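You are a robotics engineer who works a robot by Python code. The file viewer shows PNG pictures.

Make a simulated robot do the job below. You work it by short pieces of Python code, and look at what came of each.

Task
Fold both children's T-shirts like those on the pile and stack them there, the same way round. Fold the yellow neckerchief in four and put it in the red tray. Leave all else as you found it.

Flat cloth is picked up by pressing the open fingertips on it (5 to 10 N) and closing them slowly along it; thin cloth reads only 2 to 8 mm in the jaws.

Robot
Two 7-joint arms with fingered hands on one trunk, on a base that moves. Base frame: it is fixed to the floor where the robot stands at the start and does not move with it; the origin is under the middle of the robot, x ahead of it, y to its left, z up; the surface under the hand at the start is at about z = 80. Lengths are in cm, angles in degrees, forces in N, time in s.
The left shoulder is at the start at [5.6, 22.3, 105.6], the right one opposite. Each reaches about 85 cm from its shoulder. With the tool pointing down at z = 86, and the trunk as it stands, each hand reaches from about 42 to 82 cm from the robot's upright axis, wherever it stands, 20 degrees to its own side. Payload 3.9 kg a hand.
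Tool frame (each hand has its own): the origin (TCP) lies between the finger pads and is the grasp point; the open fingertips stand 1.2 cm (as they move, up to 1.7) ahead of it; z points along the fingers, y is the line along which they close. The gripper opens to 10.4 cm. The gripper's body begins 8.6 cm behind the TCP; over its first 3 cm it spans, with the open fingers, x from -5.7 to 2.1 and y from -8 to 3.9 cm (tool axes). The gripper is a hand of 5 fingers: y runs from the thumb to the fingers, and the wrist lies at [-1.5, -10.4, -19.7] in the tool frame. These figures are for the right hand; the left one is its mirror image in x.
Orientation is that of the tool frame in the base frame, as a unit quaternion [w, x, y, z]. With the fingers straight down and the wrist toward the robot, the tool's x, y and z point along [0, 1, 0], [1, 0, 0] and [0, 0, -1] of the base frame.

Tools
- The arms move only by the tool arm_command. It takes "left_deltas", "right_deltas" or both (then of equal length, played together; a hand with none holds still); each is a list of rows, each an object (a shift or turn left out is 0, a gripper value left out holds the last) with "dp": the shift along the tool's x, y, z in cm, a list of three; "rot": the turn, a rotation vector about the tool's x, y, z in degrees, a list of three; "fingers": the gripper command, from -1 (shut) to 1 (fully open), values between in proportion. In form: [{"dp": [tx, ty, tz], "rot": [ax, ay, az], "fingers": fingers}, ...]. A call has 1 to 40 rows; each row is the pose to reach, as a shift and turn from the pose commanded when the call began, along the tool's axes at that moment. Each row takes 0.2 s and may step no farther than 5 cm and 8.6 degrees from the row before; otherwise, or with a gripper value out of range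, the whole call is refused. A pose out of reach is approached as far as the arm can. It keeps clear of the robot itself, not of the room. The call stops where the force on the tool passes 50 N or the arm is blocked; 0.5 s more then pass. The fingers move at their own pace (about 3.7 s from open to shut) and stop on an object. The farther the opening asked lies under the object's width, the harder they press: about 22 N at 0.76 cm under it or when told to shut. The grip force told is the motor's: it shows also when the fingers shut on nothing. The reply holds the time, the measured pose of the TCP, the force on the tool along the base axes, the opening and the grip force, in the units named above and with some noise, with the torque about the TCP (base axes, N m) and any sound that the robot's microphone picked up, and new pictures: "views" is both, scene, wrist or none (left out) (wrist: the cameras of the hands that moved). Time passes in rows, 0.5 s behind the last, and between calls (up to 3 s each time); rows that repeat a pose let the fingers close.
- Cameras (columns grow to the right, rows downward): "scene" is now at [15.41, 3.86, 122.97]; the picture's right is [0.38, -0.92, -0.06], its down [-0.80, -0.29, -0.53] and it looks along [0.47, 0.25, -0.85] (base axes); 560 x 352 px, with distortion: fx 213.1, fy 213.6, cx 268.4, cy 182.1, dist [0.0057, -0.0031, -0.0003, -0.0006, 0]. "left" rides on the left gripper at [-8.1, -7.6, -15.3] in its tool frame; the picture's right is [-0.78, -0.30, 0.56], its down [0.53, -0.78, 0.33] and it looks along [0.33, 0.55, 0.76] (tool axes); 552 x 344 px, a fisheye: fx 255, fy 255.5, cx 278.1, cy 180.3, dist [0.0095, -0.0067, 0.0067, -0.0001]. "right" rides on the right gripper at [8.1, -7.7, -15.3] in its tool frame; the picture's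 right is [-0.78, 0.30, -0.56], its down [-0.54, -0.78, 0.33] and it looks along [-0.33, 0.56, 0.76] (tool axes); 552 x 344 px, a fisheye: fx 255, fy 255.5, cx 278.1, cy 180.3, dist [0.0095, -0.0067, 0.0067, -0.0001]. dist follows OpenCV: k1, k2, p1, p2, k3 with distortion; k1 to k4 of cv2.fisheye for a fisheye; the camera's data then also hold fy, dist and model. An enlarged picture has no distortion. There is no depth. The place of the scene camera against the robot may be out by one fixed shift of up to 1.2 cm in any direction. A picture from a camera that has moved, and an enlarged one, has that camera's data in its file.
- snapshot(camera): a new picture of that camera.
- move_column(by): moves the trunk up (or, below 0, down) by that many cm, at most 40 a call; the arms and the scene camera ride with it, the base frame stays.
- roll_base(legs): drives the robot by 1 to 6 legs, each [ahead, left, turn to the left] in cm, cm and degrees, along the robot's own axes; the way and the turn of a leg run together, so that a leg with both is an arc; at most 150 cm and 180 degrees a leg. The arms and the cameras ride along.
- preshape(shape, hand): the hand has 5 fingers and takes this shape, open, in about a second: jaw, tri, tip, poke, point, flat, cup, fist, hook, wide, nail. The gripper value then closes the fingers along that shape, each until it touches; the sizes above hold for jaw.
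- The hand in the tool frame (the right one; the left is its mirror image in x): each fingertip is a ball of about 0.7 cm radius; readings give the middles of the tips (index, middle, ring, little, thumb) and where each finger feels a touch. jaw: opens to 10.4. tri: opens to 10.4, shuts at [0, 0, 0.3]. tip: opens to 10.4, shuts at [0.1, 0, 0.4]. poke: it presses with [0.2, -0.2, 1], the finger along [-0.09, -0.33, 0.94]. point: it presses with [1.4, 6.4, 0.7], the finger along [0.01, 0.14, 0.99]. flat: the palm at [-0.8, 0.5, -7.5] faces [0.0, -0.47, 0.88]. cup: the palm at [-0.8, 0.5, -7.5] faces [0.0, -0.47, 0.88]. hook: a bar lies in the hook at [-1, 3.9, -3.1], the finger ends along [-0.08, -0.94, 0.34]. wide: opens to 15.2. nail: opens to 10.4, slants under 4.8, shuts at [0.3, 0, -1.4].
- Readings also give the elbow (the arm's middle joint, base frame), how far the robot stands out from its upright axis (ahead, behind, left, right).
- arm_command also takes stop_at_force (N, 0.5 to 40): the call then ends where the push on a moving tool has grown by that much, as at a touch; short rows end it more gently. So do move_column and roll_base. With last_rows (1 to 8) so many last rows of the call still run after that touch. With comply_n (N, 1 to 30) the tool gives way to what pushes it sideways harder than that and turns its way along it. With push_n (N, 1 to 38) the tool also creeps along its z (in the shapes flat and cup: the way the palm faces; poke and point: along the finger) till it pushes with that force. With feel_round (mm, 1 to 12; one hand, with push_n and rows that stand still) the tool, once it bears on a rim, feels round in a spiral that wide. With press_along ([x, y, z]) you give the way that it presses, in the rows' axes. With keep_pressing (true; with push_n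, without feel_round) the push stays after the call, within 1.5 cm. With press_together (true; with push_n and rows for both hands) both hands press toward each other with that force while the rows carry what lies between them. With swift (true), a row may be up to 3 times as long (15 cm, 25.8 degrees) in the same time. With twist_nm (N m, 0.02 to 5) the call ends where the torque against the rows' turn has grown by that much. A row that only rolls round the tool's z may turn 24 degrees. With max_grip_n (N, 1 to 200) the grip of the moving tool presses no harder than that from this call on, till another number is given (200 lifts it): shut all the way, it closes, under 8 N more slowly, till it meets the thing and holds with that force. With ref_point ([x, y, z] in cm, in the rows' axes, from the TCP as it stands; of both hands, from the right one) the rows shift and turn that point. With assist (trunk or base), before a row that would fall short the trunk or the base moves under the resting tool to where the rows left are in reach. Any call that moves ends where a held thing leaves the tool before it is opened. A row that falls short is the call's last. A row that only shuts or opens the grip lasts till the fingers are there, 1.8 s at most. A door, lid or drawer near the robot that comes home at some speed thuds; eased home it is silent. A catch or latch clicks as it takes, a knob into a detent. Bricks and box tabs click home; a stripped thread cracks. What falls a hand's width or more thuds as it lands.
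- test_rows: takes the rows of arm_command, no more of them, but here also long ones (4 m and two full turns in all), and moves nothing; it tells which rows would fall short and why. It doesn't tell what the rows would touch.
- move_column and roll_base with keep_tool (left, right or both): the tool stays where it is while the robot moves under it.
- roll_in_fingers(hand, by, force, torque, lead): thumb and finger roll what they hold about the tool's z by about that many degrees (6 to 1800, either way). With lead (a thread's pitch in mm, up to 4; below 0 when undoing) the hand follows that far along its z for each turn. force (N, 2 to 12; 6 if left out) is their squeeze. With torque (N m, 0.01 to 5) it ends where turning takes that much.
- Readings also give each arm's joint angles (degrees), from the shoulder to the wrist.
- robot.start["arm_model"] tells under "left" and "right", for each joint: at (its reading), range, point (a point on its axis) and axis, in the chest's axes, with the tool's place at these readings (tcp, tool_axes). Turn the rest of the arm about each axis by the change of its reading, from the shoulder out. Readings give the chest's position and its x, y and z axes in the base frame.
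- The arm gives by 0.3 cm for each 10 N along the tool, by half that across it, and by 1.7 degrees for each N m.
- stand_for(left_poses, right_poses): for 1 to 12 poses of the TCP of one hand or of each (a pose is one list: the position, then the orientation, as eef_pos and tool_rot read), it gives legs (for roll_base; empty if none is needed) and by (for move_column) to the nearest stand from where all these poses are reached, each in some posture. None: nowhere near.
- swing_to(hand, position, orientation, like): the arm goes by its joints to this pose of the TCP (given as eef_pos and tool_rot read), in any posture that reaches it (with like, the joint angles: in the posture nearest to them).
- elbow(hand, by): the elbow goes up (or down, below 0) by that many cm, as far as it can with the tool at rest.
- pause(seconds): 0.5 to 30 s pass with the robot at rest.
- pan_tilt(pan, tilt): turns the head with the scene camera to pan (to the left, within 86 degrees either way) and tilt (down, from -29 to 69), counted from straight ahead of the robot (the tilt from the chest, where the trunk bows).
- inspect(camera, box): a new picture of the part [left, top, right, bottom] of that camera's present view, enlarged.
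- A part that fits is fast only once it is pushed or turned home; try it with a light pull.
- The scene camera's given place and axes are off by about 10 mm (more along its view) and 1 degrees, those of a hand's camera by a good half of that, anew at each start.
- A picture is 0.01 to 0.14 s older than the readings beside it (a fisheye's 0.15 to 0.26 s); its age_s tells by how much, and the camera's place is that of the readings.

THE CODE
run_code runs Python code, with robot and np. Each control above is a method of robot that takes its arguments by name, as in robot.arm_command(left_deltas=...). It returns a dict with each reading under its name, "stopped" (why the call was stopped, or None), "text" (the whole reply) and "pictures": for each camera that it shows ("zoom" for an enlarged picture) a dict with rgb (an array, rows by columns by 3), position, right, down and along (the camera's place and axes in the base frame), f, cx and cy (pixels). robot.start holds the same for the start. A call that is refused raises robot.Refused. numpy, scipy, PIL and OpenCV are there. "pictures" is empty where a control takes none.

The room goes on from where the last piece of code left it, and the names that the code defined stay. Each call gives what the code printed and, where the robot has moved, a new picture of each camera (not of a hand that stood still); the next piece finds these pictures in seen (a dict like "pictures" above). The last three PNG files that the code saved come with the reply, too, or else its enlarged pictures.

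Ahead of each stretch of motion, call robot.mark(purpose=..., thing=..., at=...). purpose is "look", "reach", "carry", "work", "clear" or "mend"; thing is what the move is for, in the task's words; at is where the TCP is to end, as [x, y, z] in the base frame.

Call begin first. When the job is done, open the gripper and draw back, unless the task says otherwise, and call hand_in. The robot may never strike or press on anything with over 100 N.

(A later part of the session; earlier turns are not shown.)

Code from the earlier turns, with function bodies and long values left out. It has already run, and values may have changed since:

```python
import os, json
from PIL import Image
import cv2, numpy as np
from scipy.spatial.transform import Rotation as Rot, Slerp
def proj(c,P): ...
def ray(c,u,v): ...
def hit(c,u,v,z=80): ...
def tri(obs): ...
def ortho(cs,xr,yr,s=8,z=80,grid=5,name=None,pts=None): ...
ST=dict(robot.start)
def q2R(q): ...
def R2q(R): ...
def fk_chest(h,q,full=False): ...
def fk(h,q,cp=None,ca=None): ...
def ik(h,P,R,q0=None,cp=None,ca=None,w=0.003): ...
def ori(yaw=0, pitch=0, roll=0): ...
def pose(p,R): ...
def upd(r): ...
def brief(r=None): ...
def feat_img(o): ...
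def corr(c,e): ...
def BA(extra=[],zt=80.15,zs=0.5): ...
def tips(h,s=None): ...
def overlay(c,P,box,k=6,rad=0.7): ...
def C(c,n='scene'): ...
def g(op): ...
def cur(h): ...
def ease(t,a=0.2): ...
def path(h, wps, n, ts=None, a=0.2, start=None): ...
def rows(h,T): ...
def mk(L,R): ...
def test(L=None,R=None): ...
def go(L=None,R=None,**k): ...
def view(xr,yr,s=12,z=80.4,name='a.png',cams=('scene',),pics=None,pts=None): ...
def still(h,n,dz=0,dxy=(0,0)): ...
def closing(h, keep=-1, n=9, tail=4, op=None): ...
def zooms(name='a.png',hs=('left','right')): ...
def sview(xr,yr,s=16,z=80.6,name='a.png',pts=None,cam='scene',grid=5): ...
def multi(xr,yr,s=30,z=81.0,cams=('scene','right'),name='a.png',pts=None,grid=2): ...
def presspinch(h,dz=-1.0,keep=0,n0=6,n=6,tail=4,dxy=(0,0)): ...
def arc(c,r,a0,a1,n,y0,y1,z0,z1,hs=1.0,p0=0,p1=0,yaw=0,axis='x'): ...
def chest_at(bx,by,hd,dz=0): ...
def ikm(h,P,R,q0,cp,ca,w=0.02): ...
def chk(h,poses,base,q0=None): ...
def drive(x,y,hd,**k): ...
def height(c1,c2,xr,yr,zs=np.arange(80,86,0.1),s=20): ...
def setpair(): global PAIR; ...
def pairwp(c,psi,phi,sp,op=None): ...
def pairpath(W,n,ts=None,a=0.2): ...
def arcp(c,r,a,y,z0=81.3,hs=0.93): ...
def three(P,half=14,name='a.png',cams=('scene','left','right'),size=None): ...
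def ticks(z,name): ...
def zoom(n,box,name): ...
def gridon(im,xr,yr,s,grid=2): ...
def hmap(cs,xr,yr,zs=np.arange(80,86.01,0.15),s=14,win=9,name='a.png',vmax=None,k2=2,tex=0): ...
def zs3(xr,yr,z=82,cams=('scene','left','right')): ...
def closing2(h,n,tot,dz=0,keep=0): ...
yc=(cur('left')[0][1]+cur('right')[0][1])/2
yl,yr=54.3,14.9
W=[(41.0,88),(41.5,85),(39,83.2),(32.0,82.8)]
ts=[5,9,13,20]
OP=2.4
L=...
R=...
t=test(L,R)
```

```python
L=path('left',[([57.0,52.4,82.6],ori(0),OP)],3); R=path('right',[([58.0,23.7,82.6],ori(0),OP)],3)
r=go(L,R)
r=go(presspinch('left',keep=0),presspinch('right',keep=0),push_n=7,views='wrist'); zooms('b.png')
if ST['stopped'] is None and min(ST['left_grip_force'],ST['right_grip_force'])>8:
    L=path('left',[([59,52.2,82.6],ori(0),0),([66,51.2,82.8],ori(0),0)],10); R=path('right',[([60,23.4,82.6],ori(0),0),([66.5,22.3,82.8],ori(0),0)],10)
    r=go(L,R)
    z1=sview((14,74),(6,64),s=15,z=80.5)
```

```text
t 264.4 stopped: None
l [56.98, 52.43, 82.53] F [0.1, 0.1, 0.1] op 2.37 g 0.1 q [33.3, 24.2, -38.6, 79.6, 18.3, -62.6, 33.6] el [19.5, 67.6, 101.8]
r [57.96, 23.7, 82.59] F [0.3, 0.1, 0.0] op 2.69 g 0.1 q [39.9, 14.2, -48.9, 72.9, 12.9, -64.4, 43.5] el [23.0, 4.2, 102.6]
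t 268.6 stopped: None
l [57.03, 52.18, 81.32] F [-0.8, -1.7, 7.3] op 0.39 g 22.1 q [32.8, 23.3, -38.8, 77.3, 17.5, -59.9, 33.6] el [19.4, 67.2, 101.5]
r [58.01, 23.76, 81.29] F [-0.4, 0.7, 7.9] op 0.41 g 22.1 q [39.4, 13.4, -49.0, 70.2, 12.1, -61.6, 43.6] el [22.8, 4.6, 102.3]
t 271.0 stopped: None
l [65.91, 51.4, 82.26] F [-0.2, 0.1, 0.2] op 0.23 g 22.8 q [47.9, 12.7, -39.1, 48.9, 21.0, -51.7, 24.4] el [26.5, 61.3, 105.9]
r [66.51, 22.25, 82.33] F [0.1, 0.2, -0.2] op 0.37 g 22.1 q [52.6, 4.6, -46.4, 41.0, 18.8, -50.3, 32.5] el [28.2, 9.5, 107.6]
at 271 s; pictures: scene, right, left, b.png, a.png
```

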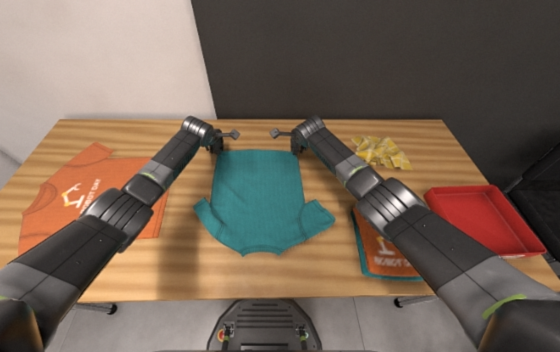

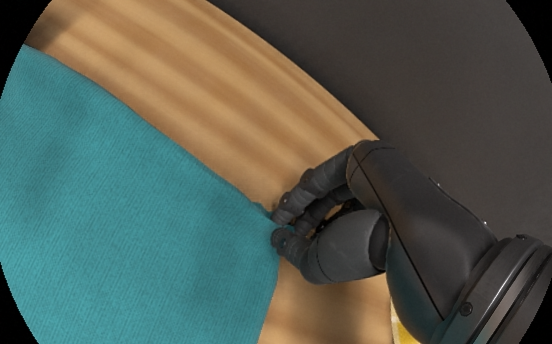

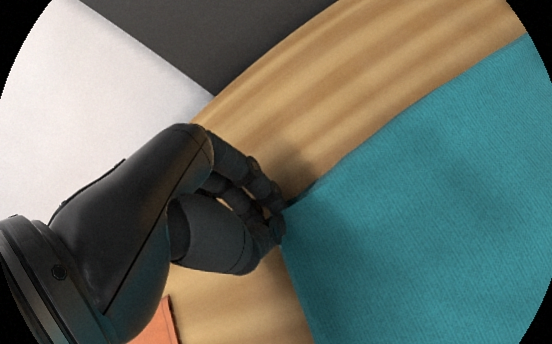

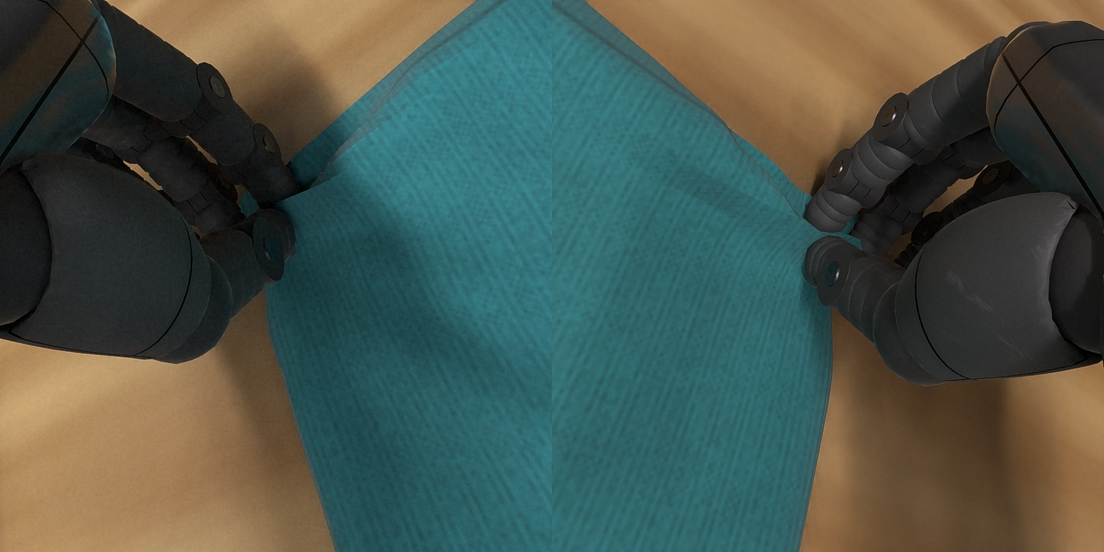

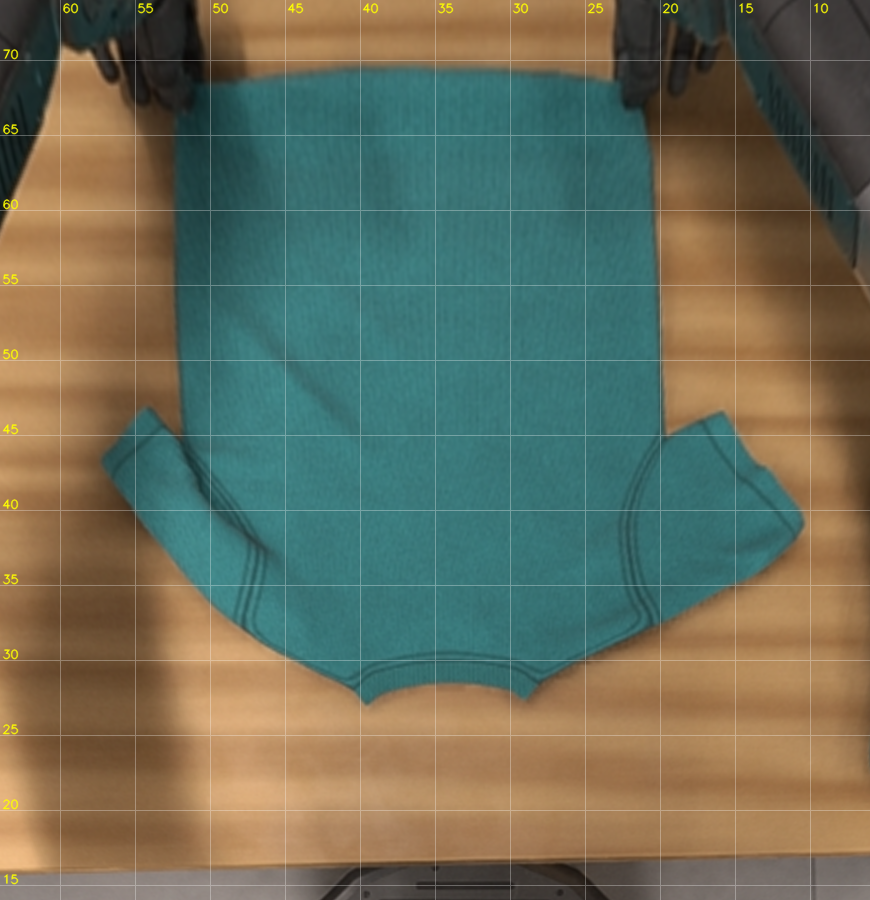

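```python
for base in [(2,52,-20,-5),(0,52,-20,-5)]:
    print(base)
    chk('left',[((65.9,51.4,82.3),ori(0)),((66,45,88),ori(-10,0,10)),((66.5,38.8,82.5),ori(-10,0,20))],base)
    chk('right',[((43.7,54.5,81.6),ori(15)),((44.3,43.5,91),ori(15)),((44.8,32.6,82.6),ori(15,0,25))],base)
for base in [(1,20,20,-5)]:
    print(base)
    chk('right',[((66.5,22.3,81.3),ori(5)),((66,28,87),ori(10,0,-10)),((66,34,82.5),ori(10,0,-20))],base)
    chk('left',[((38.5,12.5,81.4),ori(-20)),((38,26,93),ori(-20)),((37.3,39.7,83),ori(-20,0,-25))],base)
```

```text
(2, 52, -20, -5)
   l [66. 51. 82.] err 0.0 margin 40 [ 40.  20. -36.  76.   9. -75.  49.] el [34. 74. 98.]
   l [66 45 88] err 0.0 margin 33 [ 52.  14. -46.  70.  10. -82.  42.] el [ 38.  69. 103.]
   l [66. 39. 82.] err 0.0 margin 20 [ 60.  -3. -57.  37.   5. -72.  46.] el [ 37.  59. 106.]
   r [44. 54. 82.] err 0.0 margin 21 [ 40.  -2. -73.  89.  13. -74.  43.] el [17. 26. 97.]
   r [44. 44. 91.] err 0.0 margin 34 [ 52.  14. -67. 105.  31. -81.  40.] el [ 18.  16. 102.]
   r [45. 33. 83.] err 0.0 margin 51 [ 38.  28. -51.  88.  64. -55.  10.] el [ 9. 11. 99.]
(0, 52, -20, -5)
   l [66. 51. 82.] err 0.0 margin 42 [ 43.  19. -36.  70.  10. -72.  48.] el [33. 73. 99.]
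   l [66 45 88] err 0.0 margin 36 [ 54.  13. -46.  64.  11. -79.  40.] el [ 36.  68. 104.]
   l [66. 39. 82.] err 0.0 margin 16 [ 64.  -7. -57.  25.   7. -65.  45.] el [ 35.  56. 108.]
   r [44. 54. 82.] err 0.0 margin 19 [ 42.  -4. -72.  84.  15. -72.  42.] el [16. 27. 98.]
   r [44. 44. 91.] err 0.0 margin 35 [ 53.  12. -67. 100.  32. -79.  39.] el [ 17.  16. 103.]
   r [45. 33. 83.] err 0.0 margin 48 [ 40.  25. -51.  83.  65. -55.   8.] el [ 8. 12. 99.]
(1, 20, 20, -5)
   r [66. 22. 81.] err 0.0 margin 42 [ 45.  19. -43.  67.  15. -68.  47.] el [ 35.  -2. 100.]
   r [66 28 87] err 0.0 margin 35 [ 56.  12. -52.  63.  14. -78.  45.] el [ 38.   4. 104.]
   r [66. 34. 82.] err 0.0 margin 15 [ 64.  -8. -62.  27.  10. -67.  47.] el [ 35.  15. 108.]
   l [38. 12. 81.] err 0.0 margin 18 [ 33.  -5. -73.  93.   8. -77.  40.] el [14. 43. 95.]
   l [38 26 93] err 0.0 margin 27 [ 49.  15. -66. 117.  31. -88.  41.] el [ 16.  56. 101.]
   l [37. 40. 83.] err 0.0 margin 43 [ 30.  37. -47. 101.  67. -57.   8.] el [ 3. 63. 99.]
at 271 s; pictures: none, as the robot has not moved
```

```python
robot.mark(purpose='reach', thing="teal T-shirt, left cuff", at=[43.7,54.5,81.6])
R=path('right',[([67.6,22.3,82.2],ori(0),2.4),([68,22.5,86],ori(5),2.4),([52,27,95],ori(30),2.4)],17,ts=[5,7.5,15],a=0.1)
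r=go(None,R)
r=upd(robot.move_column(by=-5,keep_tool='left')); brief()
r=drive(2,52,-20,keep_tool='left')
R=path('right',[([44.5,51,87],ori(12),2.4),([43.7,54.5,83.4],ori(10),2.4)],11)
t=test(None,R)
if 'every row' in t:
    r=go(None,R,views='both')
    z1=sview((22,74),(6,64),s=15,z=80.5,pts=tips('right'))
    zz=multi((34,52),(46,62),s=26,z=81.2,cams=('right',),name='b.png',pts=tips('right'))
```

```text
t 274.9 stopped: None
l [65.93, 51.36, 82.26] F [-0.2, -0.1, -0.1] op 0.23 g 21.9 q [48.0, 12.6, -39.1, 48.6, 21.0, -51.6, 24.3] el [26.5, 61.3, 105.9]
r [51.99, 26.97, 94.93] F [0.1, 0.2, -0.1] op 2.35 g 0.0 q [44.1, 22.4, -46.4, 97.2, 35.9, -76.1, 18.8] el [23.8, -0.4, 105.2]
t 276.5 stopped: None
l [65.93, 51.43, 82.3] F [-0.1, -0.5, -0.1] op 0.23 g 21.4 q [49.6, 16.0, -38.9, 59.1, 22.3, -60.7, 25.9] el [26.9, 63.1, 101.5]
r [51.95, 26.99, 90.02] F [0.0, 0.2, -0.1] op 2.35 g 0.0 q [41.1, 19.3, -40.7, 98.3, 32.6, -79.5, 15.0] el [23.2, 1.1, 98.4]
t 280.9 stopped: None
l [65.96, 50.87, 82.24] F [-0.6, -0.1, 0.3] op 0.23 g 22.3 q [40.1, 20.0, -35.7, 77.1, 9.0, -76.1, 48.7] el [34.7, 74.0, 98.2]
r [48.5, 27.85, 89.95] F [0.1, 0.2, -0.2] op 2.35 g 0.1 q [41.1, 19.3, -40.7, 98.1, 32.7, -79.4, 15.0] el [12.5, 13.7, 98.4]
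base [2.52, 51.85, -20.7]
right max step 3.65 0.9
every row is in reach
right fingertips at the last pose, as now bent (base frame): [[45.4, 55.4, 83.0], [45.7, 53.8, 83.0], [46.1, 52.2, 83.4], [46.4, 50.8, 84.6], [41.7, 54.2, 83.1]]
t 283.6 stopped: None
l [65.95, 50.91, 82.27] F [-0.3, -0.3, 0.0] op 0.23 g 21.4 q [40.1, 19.9, -35.8, 77.0, 9.0, -76.1, 48.7] el [34.7, 74.0, 98.2]
r [43.67, 54.58, 83.44] F [0.2, 0.1, -0.2] op 2.35 g 0.0 q [42.0, -3.3, -73.7, 91.8, 11.6, -79.8, 49.1] el [17.6, 26.0, 97.2]
at 284 s; pictures: scene, right, left, a.png, b.png
```

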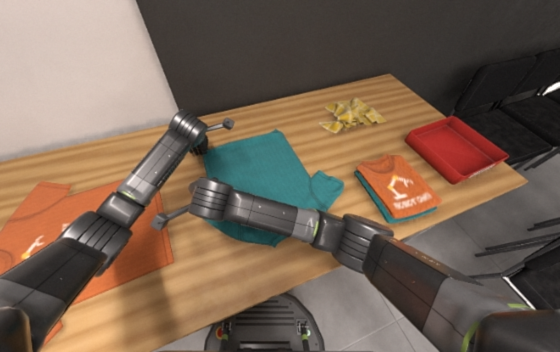

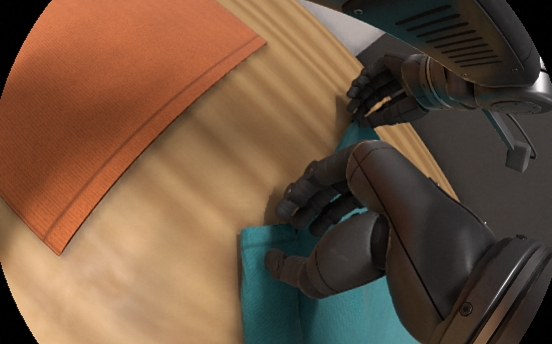

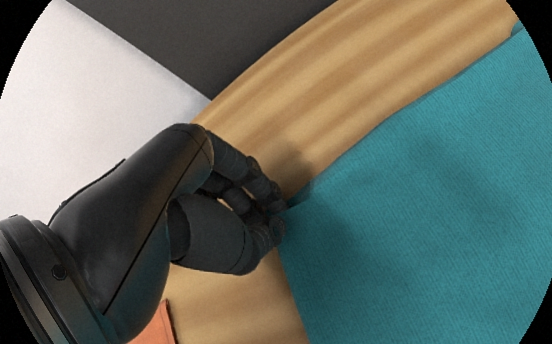

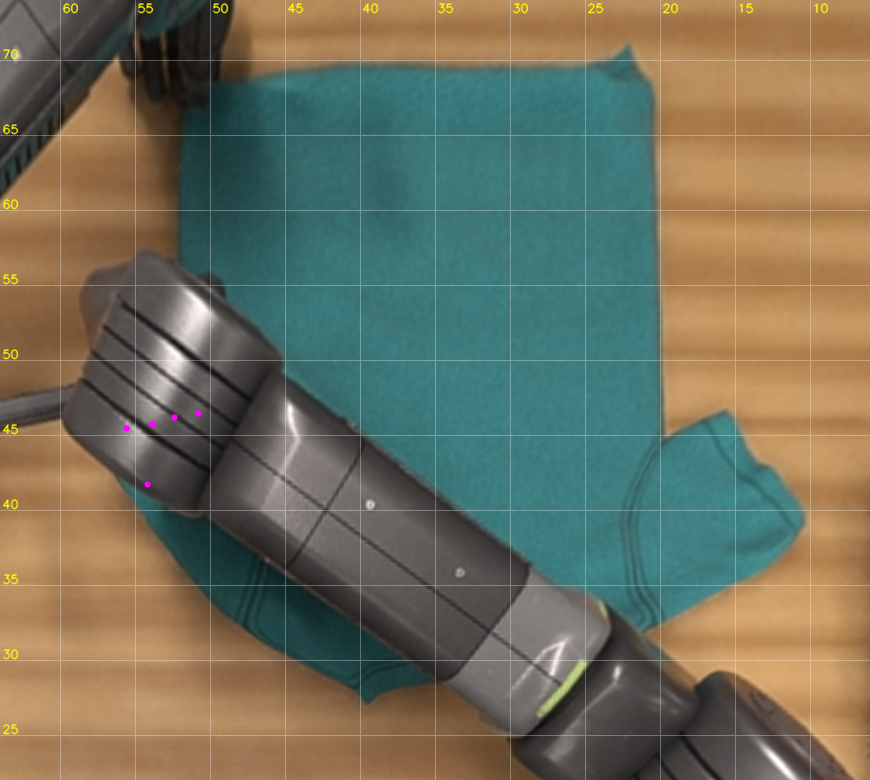

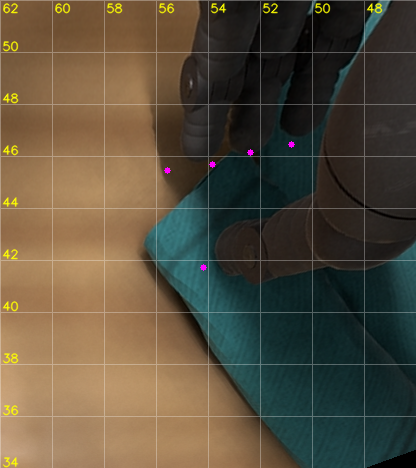

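```python
r=go(None,presspinch('right',dz=-1.4,keep=0,dxy=(-1.2,-0.7)),push_n=6,views='wrist'); print(tips('right'))
a=robot.inspect(camera='right',box=[180,150,380,320])['pictures']['zoom']['rgb']; Image.fromarray(a).save('b.png')
ok=ST['stopped'] is None and ST['right_grip_force']>8 and ST['right_opening']>0.1
def arcw(p0,p1,h,oris,n=6):
    p0=np.array(p0,float); p1=np.array(p1,float); S=Slerp([0,1],Rot.concatenate(oris)); W=[]
    for i in range(1,n+1):
        t=i/n; a=np.pi*t; q=p0+(p1-p0)*(1-np.cos(a))/2; q[2]+=h*np.sin(a); W.append((q,S(t),0))
    return W
if ok:
    robot.mark(purpose='work', thing="teal T-shirt, fold left side in", at=[43.6,33.2,82.8])
    pl,Rl=cur('left'); pr,Rr=cur('right')
    L=path('left',arcw(pl,[66.4,39.2,82.2],4.6,[Rl,ori(-5,0,22)]),17,ts=np.arange(1,7))
    R=path('right',arcw(pr,[43.4,33.0,83.0],8.0,[Rr,ori(5,0,25)]),17,ts=np.arange(1,7))
    t=test(L,R)
    if 'every row' in t:
        r=go(L,R,views='both')
        z1=sview((22,74),(6,58),s=16,z=80.8,pts=list(tips('right'))+list(tips('left')))
```

```text
t 288.0 stopped: None
l [65.94, 50.94, 82.27] F [-0.5, -0.2, 0.0] op 0.23 g 21.9 q [40.1, 19.9, -35.8, 76.9, 9.0, -76.0, 48.6] el [34.7, 74.0, 98.2]
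r [42.54, 53.91, 81.25] F [2.0, 0.1, 5.7] op 0.74 g 22.0 q [39.4, -1.1, -74.9, 92.7, 9.3, -77.5, 49.7] el [16.2, 25.3, 96.1]
[[43.53 54.75 80.84]
 [43.72 53.   81.  ]
 [43.6  51.33 81.27]
 [44.13 49.9  82.44]
 [42.16 53.94 81.26]]
left max step 1.38 1.6
right max step 2.5 1.9
every row is in reach
left fingertips at the last pose, as now bent (base frame): [[67.4, 38.5, 81.5], [66.7, 40.1, 82.5], [66.9, 41.6, 83.2], [67.2, 42.5, 84.9], [66.4, 39.1, 82.2]]
right fingertips at the last pose, as now bent (base frame): [[44.3, 33.7, 82.6], [44.3, 32.1, 82.0], [44.0, 30.5, 81.6], [44.4, 28.7, 82.1], [42.8, 33.0, 82.8]]
t 292.5 stopped: None
l [66.34, 39.11, 82.12] F [-0.3, -0.1, 0.8] op 0.23 g 22.0 q [60.7, -4.6, -57.8, 36.0, 3.1, -75.6, 50.5] el [36.8, 57.8, 105.9]
r [43.24, 32.94, 82.78] F [0.2, -0.3, 0.8] op 0.07 g 21.8 q [32.3, 29.2, -48.0, 99.2, 48.7, -56.4, 28.4] el [6.0, 10.6, 97.0]
at 292 s; pictures: scene, right, left, b.png, a.png
```

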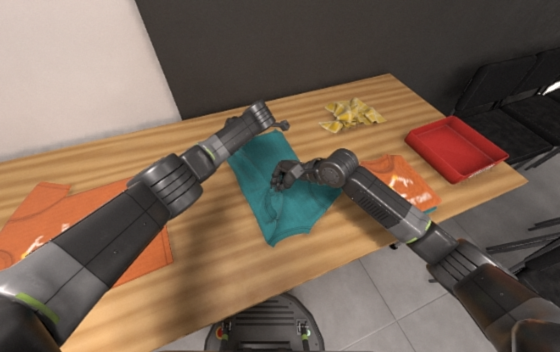

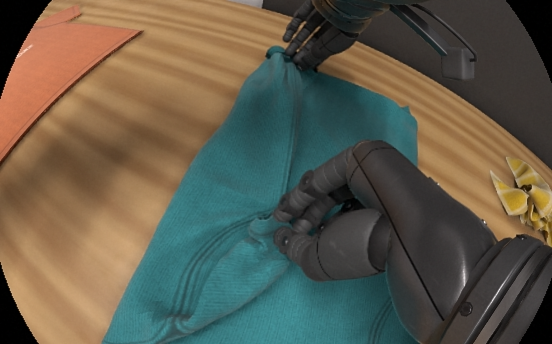

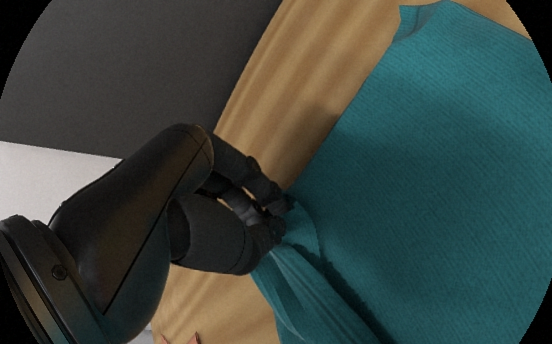

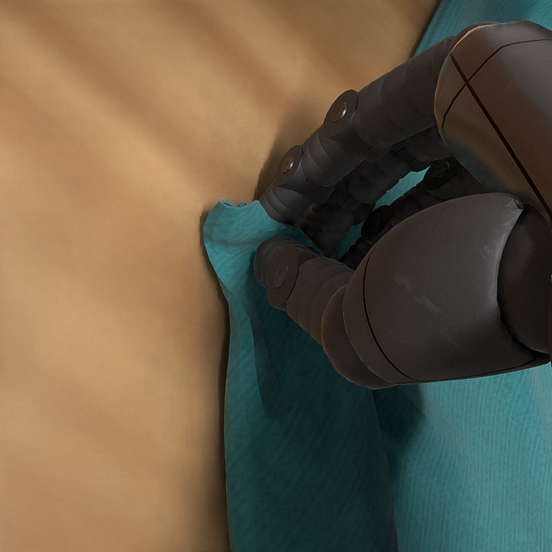

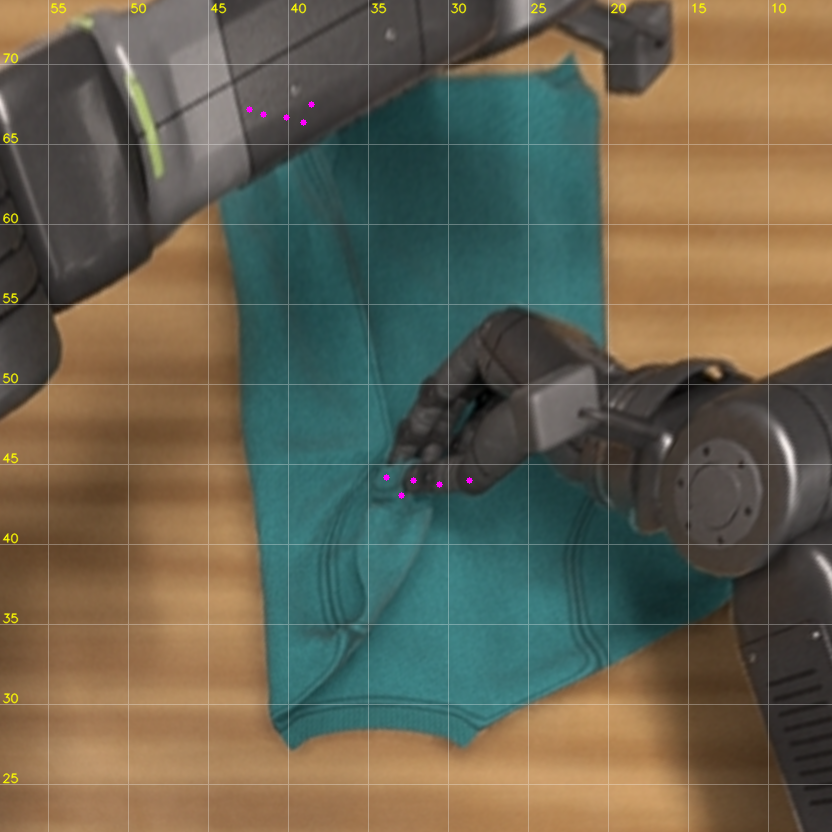

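```python
R=path('right',[([42.5,37.5,88.5],ori(5,0,12),0),([42.3,40.0,89.5],ori(5,0,10),0),([42.3,37.5,86.5],ori(5,0,16),0),([42.4,35.2,82.9],ori(5,0,20),0)],13)
r=go(None,R,views='both')
z1=sview((22,74),(6,58),s=16,z=80.8,pts=list(tips('right'))+list(tips('left')))
```

```text
t 295.5 stopped: None
l [66.35, 39.14, 82.13] F [-0.4, -0.3, 0.4] op 0.23 g 22.0 q [60.8, -4.5, -57.8, 36.0, 3.1, -75.7, 50.5] el [36.8, 57.9, 105.9]
r [42.37, 35.2, 82.91] F [0.2, -0.2, 0.6] op 0.07 g 21.7 q [32.4, 27.7, -51.4, 103.6, 39.7, -59.8, 34.4] el [6.5, 11.4, 96.6]
at 296 s; pictures: scene, right, a.png
```

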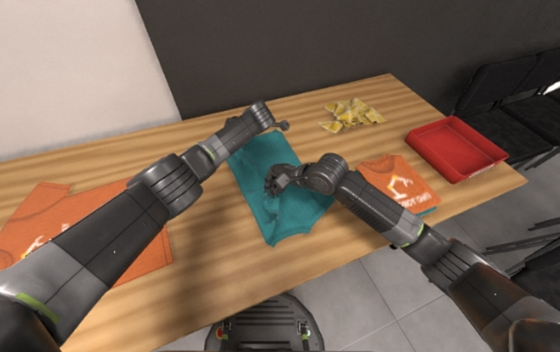

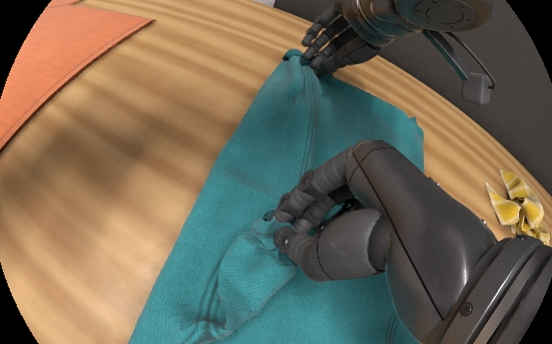

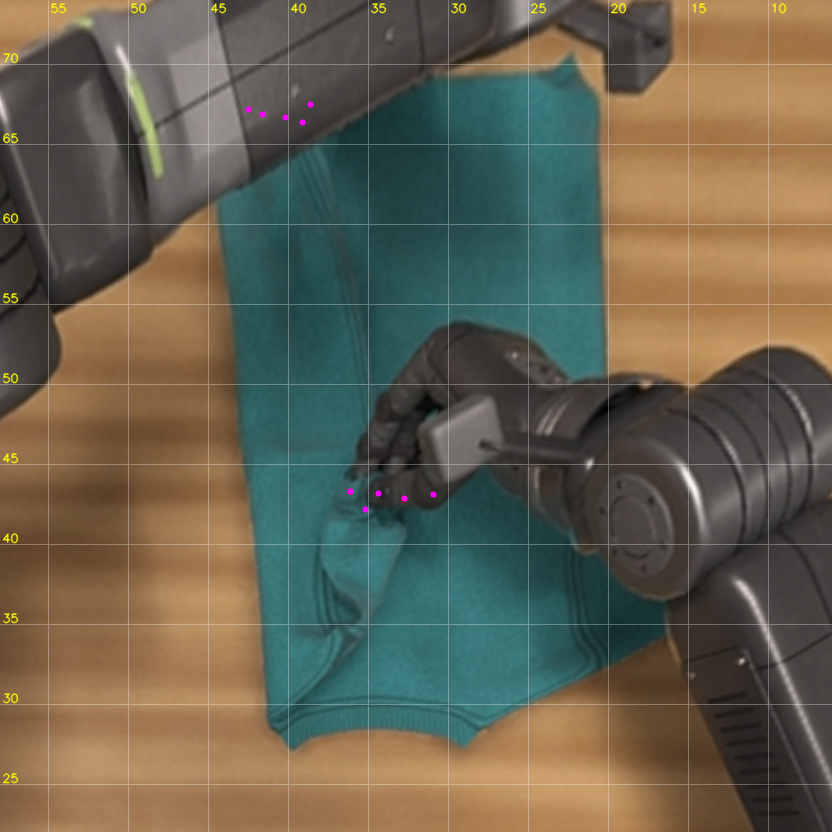

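```python
robot.mark(purpose='clear', thing="teal T-shirt", at=[45,30,90])
pl,Rl=cur('left'); pr,Rr=cur('right')
L=path('left',[(pl+[0.6,-0.3,0.1],ori(-5,0,12),2.2),(pl+[0.6,-2.2,0.8],ori(-5,0,6),2.2),([60,38,90],ori(-25,0,0),2.4),([48,43,92],ori(-55,0,0),2.4)],18,ts=[5,7,12,17],a=0.1)
R=path('right',[(pr+[0.6,-0.3,0.1],ori(5,0,10),2.2),(pr+[1.2,-2.8,0.4],ori(5,0,5),2.2),([48,24,90],ori(0,0,0),2.4),([50,14,92],ori(-10,0,0),2.4)],18,ts=[5,7,12,17],a=0.1)
t=test(L,R)
if 'every row' in t:
    r=go(L,R)
    robot.mark(purpose='reach', thing="teal T-shirt, right sleeve and hem corner", at=[66.5,22.3,81.4])
    r=drive(1.5,20,20)
    z1=sview((22,74),(6,58),s=16,z=80.6)
```

```text
left max step 3.04 6.3
right max step 2.82 2.6
every row is in reach
left fingertips at the last pose, as now bent (base frame): [[48.1, 41.6, 91.7], [49.1, 43.4, 92.0], [50.5, 44.2, 92.1], [51.8, 44.9, 93.3], [48.0, 42.8, 92.1]]
right fingertips at the last pose, as now bent (base frame): [[51.2, 14.5, 91.4], [50.6, 12.8, 91.6], [49.8, 11.3, 91.9], [49.8, 9.8, 93.1], [49.9, 14.0, 91.8]]
t 300.2 stopped: None
l [48.13, 42.96, 92.08] F [-0.3, -0.2, -0.1] op 2.19 g 0.0 q [45.9, 33.6, -51.2, 112.4, 42.9, -77.1, 24.7] el [36.9, 80.4, 102.3]
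r [50.08, 14.07, 91.9] F [0.2, 0.3, -0.3] op 2.42 g 0.0 q [51.2, 33.0, -46.1, 90.1, 38.9, -73.8, 28.2] el [11.2, 6.6, 104.3]
t 302.9 stopped: None
l [41.83, 41.95, 92.14] F [-0.1, -0.4, 0.1] op 2.19 g 0.0 q [46.0, 33.5, -51.2, 112.4, 42.9, -77.2, 24.8] el [9.2, 63.6, 102.3]
r [61.85, 21.11, 91.92] F [0.1, 0.4, -0.4] op 2.42 g 0.1 q [51.2, 33.0, -46.1, 90.1, 39.0, -73.8, 28.2] el [36.7, -9.5, 104.3]
base [1.36, 19.18, 19.1]
at 303 s; pictures: scene, right, left, a.png
```

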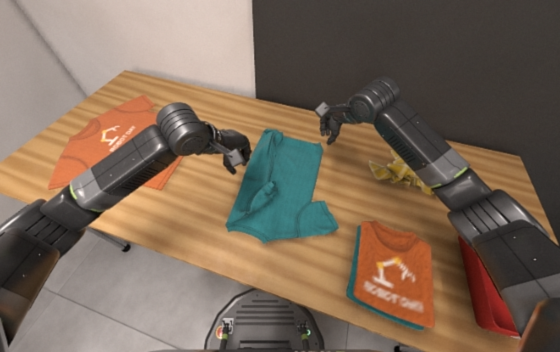

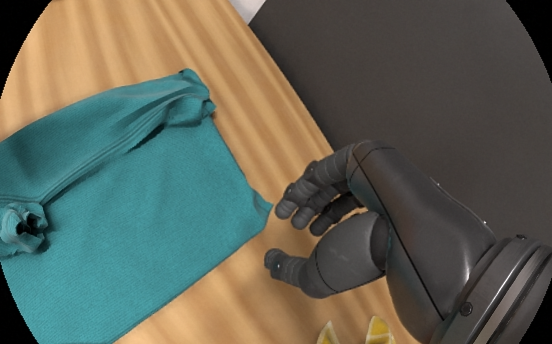

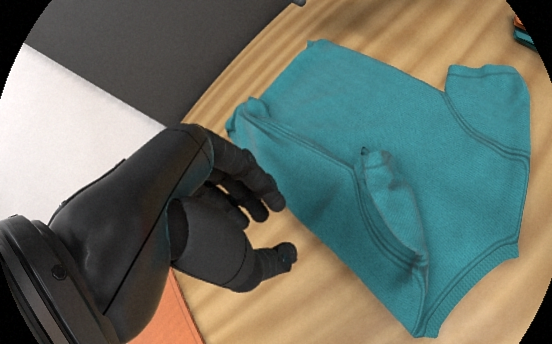

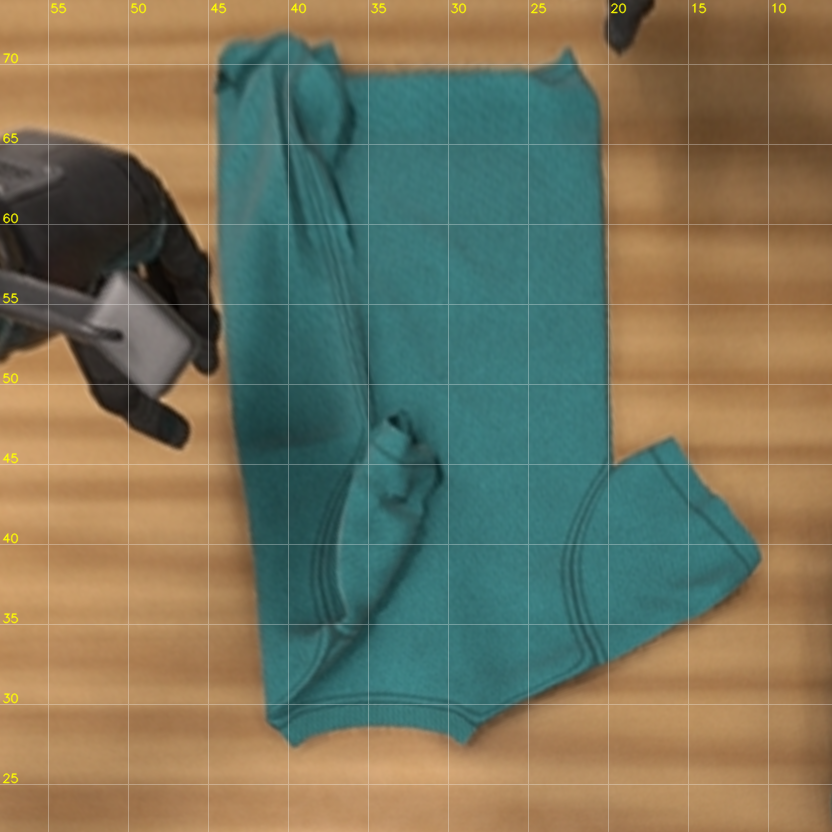

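```python
OP=2.4
L=path('left',[([40,22,88],ori(-50),OP),([39.2,14.3,85],ori(-59),OP),([39.0,13.7,82.7],ori(-60),OP)],13)
R=path('right',[([65.7,21.9,82.9],ori(4),OP)],13)
t=test(L,R)
if 'every row' in t:
    r=go(L,R,views='both')
    a=sview((32,48),(6,22),s=26,z=80.5,cam='left',name='a.png',pts=tips('left'),grid=2); b=sview((58,74),(14,30),s=26,z=80.5,cam='right',name='b.png',pts=tips('right'),grid=2)
    Image.fromarray(np.hstack([np.array(Image.open('a.png')),np.array(Image.open('b.png'))])).save('a.png'); os.remove('b.png')
```

```text
left max step 3.31 5.1
right max step 0.95 2.5
every row is in reach
left fingertips at the last pose, as now bent (base frame): [[39.4, 11.8, 82.3], [40.9, 12.6, 82.3], [42.3, 13.4, 82.7], [43.8, 14.1, 83.9], [38.0, 15.4, 82.4]]
right fingertips at the last pose, as now bent (base frame): [[67.6, 22.6, 82.5], [67.7, 20.9, 82.5], [67.9, 19.3, 82.9], [68.1, 17.8, 84.1], [63.7, 21.8, 82.6]]
t 305.9 stopped: None
l [39.03, 13.7, 82.65] F [-0.4, -0.4, -0.2] op 2.19 g 0.1 q [45.4, 2.0, -72.7, 90.2, 45.3, -64.0, -2.9] el [17.4, 47.8, 98.3]
r [65.66, 21.89, 82.92] F [0.1, 0.1, -0.1] op 2.42 g 0.0 q [47.9, 21.4, -47.5, 72.3, 17.1, -71.6, 51.7] el [35.7, -3.4, 101.1]
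at 306 s; pictures: scene, right, left, a.png
```

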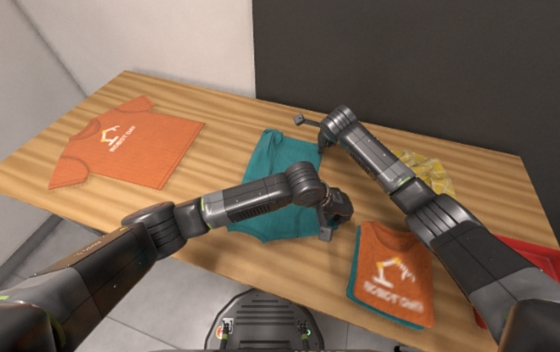

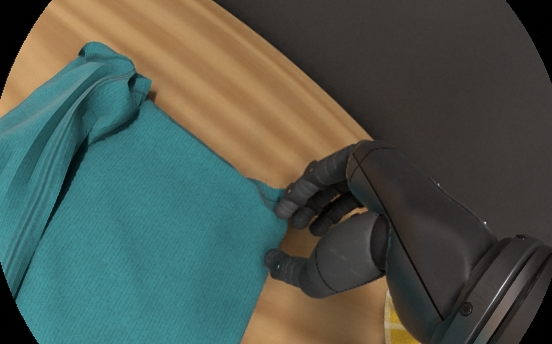

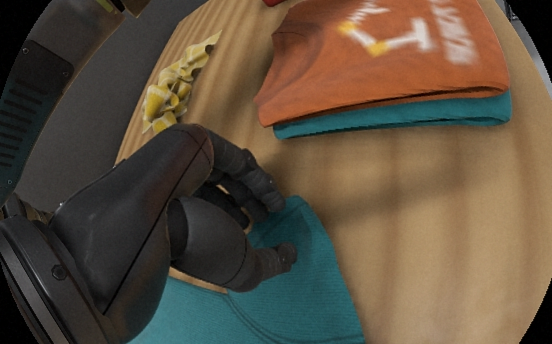

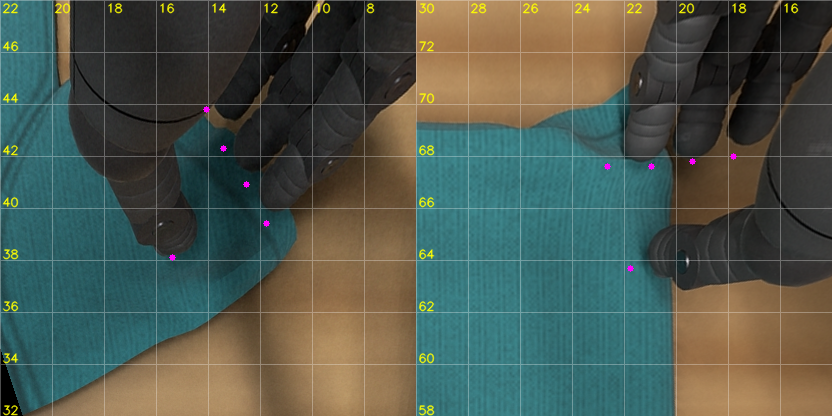

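```python
def held(h): return ST[h+'_grip_force']>8 and ST[h+'_opening']>0.15
robot.mark(purpose='work', thing="teal T-shirt, fold right side in", at=[36.5,34.5,83.8])
r=go(presspinch('left',keep=-1.4,dxy=(-0.2,0.3)),presspinch('right',dz=-1.2,keep=-1.3,dxy=(0.2,-0.2)),push_n=7,views='wrist'); zooms('b.png')
if ST['stopped'] is None and held('left') and held('right'):
    pl,Rl=cur('left'); pr,Rr=cur('right')
    L=path('left',arcw(pl,[36.4,34.3,84.2],8.2,[Rl,ori(-80,8,0)]),17,ts=np.arange(1,7))
    R=path('right',arcw(pr,[64.2,33.0,82.6],4.8,[Rr,ori(8,0,-22)]),17,ts=np.arange(1,7))
    t=test(L,R)
    if 'every row' in t:
        r=go(L,R,views='both')
        z1=sview((22,74),(6,58),s=16,z=80.8,pts=list(tips('right'))+list(tips('left')))
```

```text
t 309.7 stopped: None
l [38.16, 15.0, 81.34] F [1.8, -0.8, 7.7] op 0.41 g 22.0 q [43.6, 5.0, -72.9, 91.8, 45.6, -61.8, -4.7] el [16.2, 49.2, 97.6]
r [64.78, 21.57, 81.33] F [0.6, -1.4, 7.9] op 0.3 g 22.1 q [45.4, 21.7, -47.7, 73.3, 14.9, -70.0, 53.2] el [34.8, -3.9, 100.2]
left max step 2.37 1.6
right max step 1.38 1.6
every row is in reach
left fingertips at the last pose, as now bent (base frame): [[35.8, 33.3, 83.6], [37.5, 34.0, 83.6], [39.0, 34.5, 83.8], [40.6, 34.8, 85.1], [36.0, 34.6, 83.8]]
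right fingertips at the last pose, as now bent (base frame): [[64.9, 33.8, 81.4], [64.4, 32.1, 82.4], [64.7, 30.6, 83.1], [65.1, 29.6, 84.8], [64.1, 33.2, 82.1]]
t 314.5 stopped: None
l [36.27, 34.5, 83.84] F [0.2, -0.3, 0.3] op 0.37 g 21.9 q [43.2, 31.5, -58.7, 96.6, 85.1, -65.8, -53.1] el [9.0, 62.3, 100.7]
r [64.06, 33.02, 82.08] F [-1.0, 1.0, 0.7] op 0.0 g 21.5 q [63.6, -5.5, -68.1, 35.3, 12.9, -74.0, 51.6] el [35.7, 13.1, 107.1]
at 315 s; pictures: scene, right, left, b.png, a.png
```

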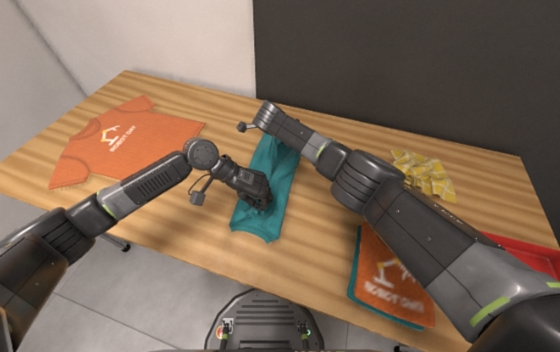

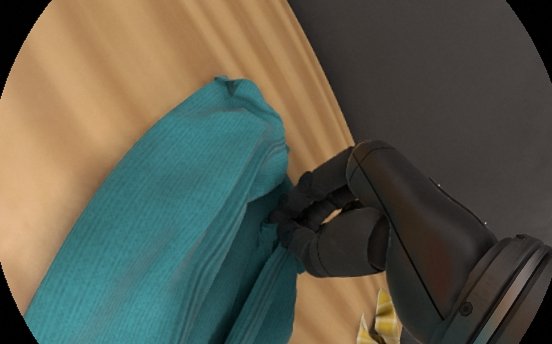

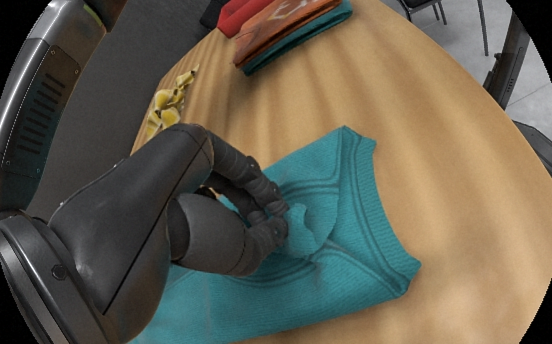

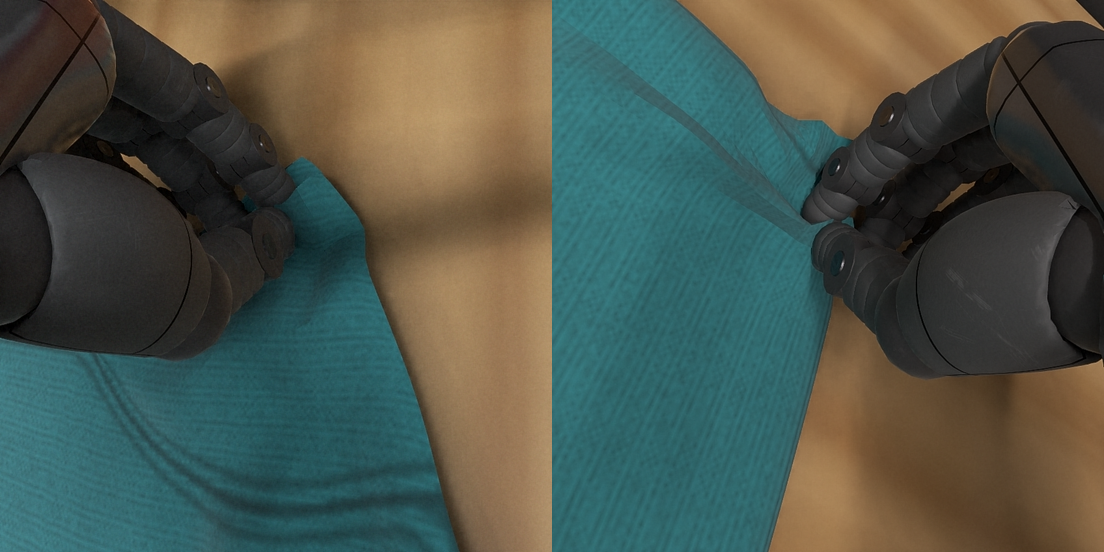

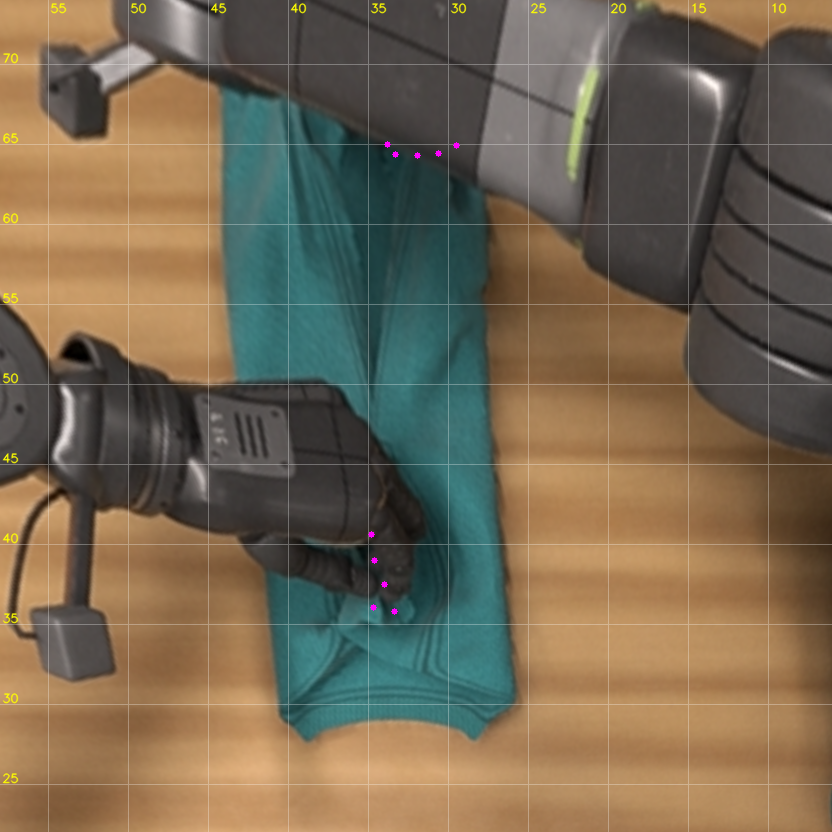

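```python
robot.mark(purpose='clear', thing="teal T-shirt", at=[37,46,91])
pl,Rl=cur('left'); pr,Rr=cur('right')
L=path('left',[(pl+[0,0.9,-0.2],ori(-80,0,0),1.9),(pl+[0,3.8,-0.3],ori(-80,-4,0),1.9),([37,42,88],ori(-60,0,0),2.4),([38,50,91],ori(-15,0,0),2.6)],20,ts=[5,8,12,19],a=0.1)
R=path('right',[(pr+[0.8,0.2,0.2],ori(8,0,-12),2.2),(pr+[2.2,1.2,0.8],ori(8,0,-6),2.2),([62,32,90],ori(20,0,0),2.6),([48,24,91],ori(40,0,0),2.6)],20,ts=[5,8,12,19],a=0.1)
t=test(L,R)
if 'every row' in t:
    r=go(L,R)
    robot.mark(purpose='reach', thing="teal T-shirt, shoulders", at=[32,27.6,81.6])
    r=drive(-3,33,3)
    z1=sview((22,74),(14,54),s=18,z=81)
```

```text
left max step 1.85 6.8
right max step 2.99 3.5
every row is in reach
left fingertips at the last pose, as now bent (base frame): [[38.9, 49.1, 90.5], [39.0, 50.9, 90.6], [39.1, 52.6, 90.8], [39.7, 54.1, 92.1], [37.8, 49.9, 90.9]]
right fingertips at the last pose, as now bent (base frame): [[48.2, 25.3, 90.5], [48.7, 23.2, 90.8], [49.7, 22.0, 91.0], [50.9, 20.9, 92.2], [48.2, 24.4, 91.1]]
t 319.6 stopped: None
l [38.01, 50.0, 90.91] F [0.0, -0.2, -0.2] op 2.53 g 0.1 q [42.2, 49.2, -48.9, 115.1, 51.9, -67.1, 18.6] el [2.2, 68.6, 105.2]
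r [47.95, 24.05, 90.97] F [0.1, 0.2, -0.3] op 2.51 g 0.1 q [52.9, 41.0, -64.0, 115.8, 37.5, -74.8, 46.1] el [36.3, -13.3, 106.0]
t 321.7 stopped: None
l [40.76, 52.21, 90.92] F [-0.2, -0.4, -0.1] op 2.53 g 0.1 q [42.2, 49.2, -48.9, 115.1, 51.9, -67.0, 18.6] el [11.6, 80.0, 105.2]
r [43.08, 24.49, 90.99] F [0.1, 0.1, -0.3] op 2.51 g 0.0 q [52.9, 41.1, -63.8, 115.7, 37.8, -74.5, 46.1] el [21.4, -8.2, 106.0]
base [-2.81, 33.09, 3.4]
at 322 s; pictures: scene, right, left, a.png
```

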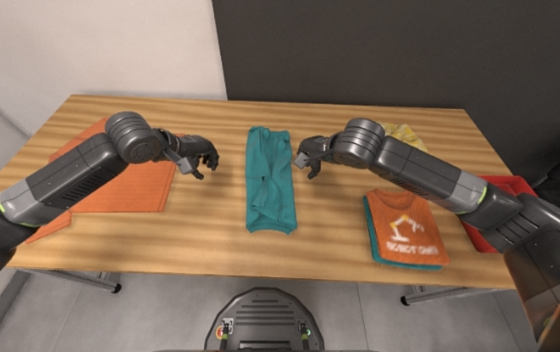

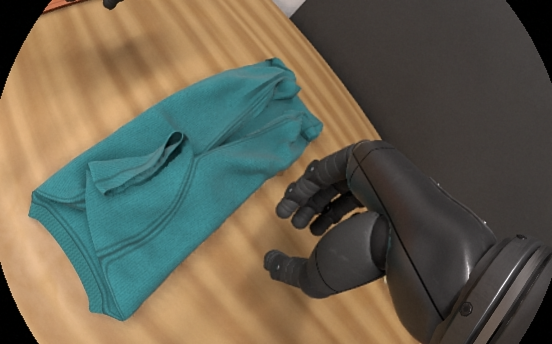

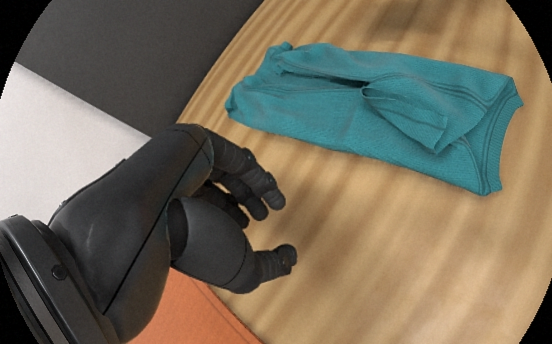

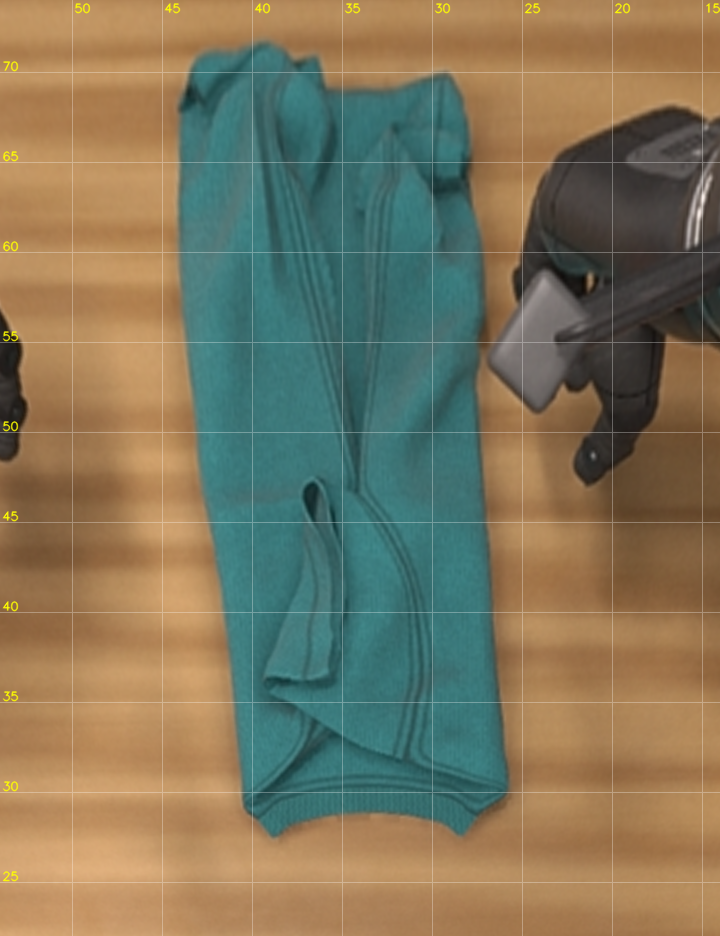

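```python
H,Q=hmap(zs3((26,50),(24,46)),(26,50),(24,46),s=13,name='a.png')
H,Q=hmap(zs3((50,74),(24,46)),(50,74),(24,46),s=13,name='b.png')
a=robot.inspect(camera='left',box=[330,50,530,210])['pictures']['zoom']['rgb']; b=robot.inspect(camera='right',box=[20,110,240,330])['pictures']['zoom']['rgb']
Image.fromarray(np.hstack([a,b])).save('c.png')
```

```text
at 322 s; pictures: a.png, b.png, c.png
```

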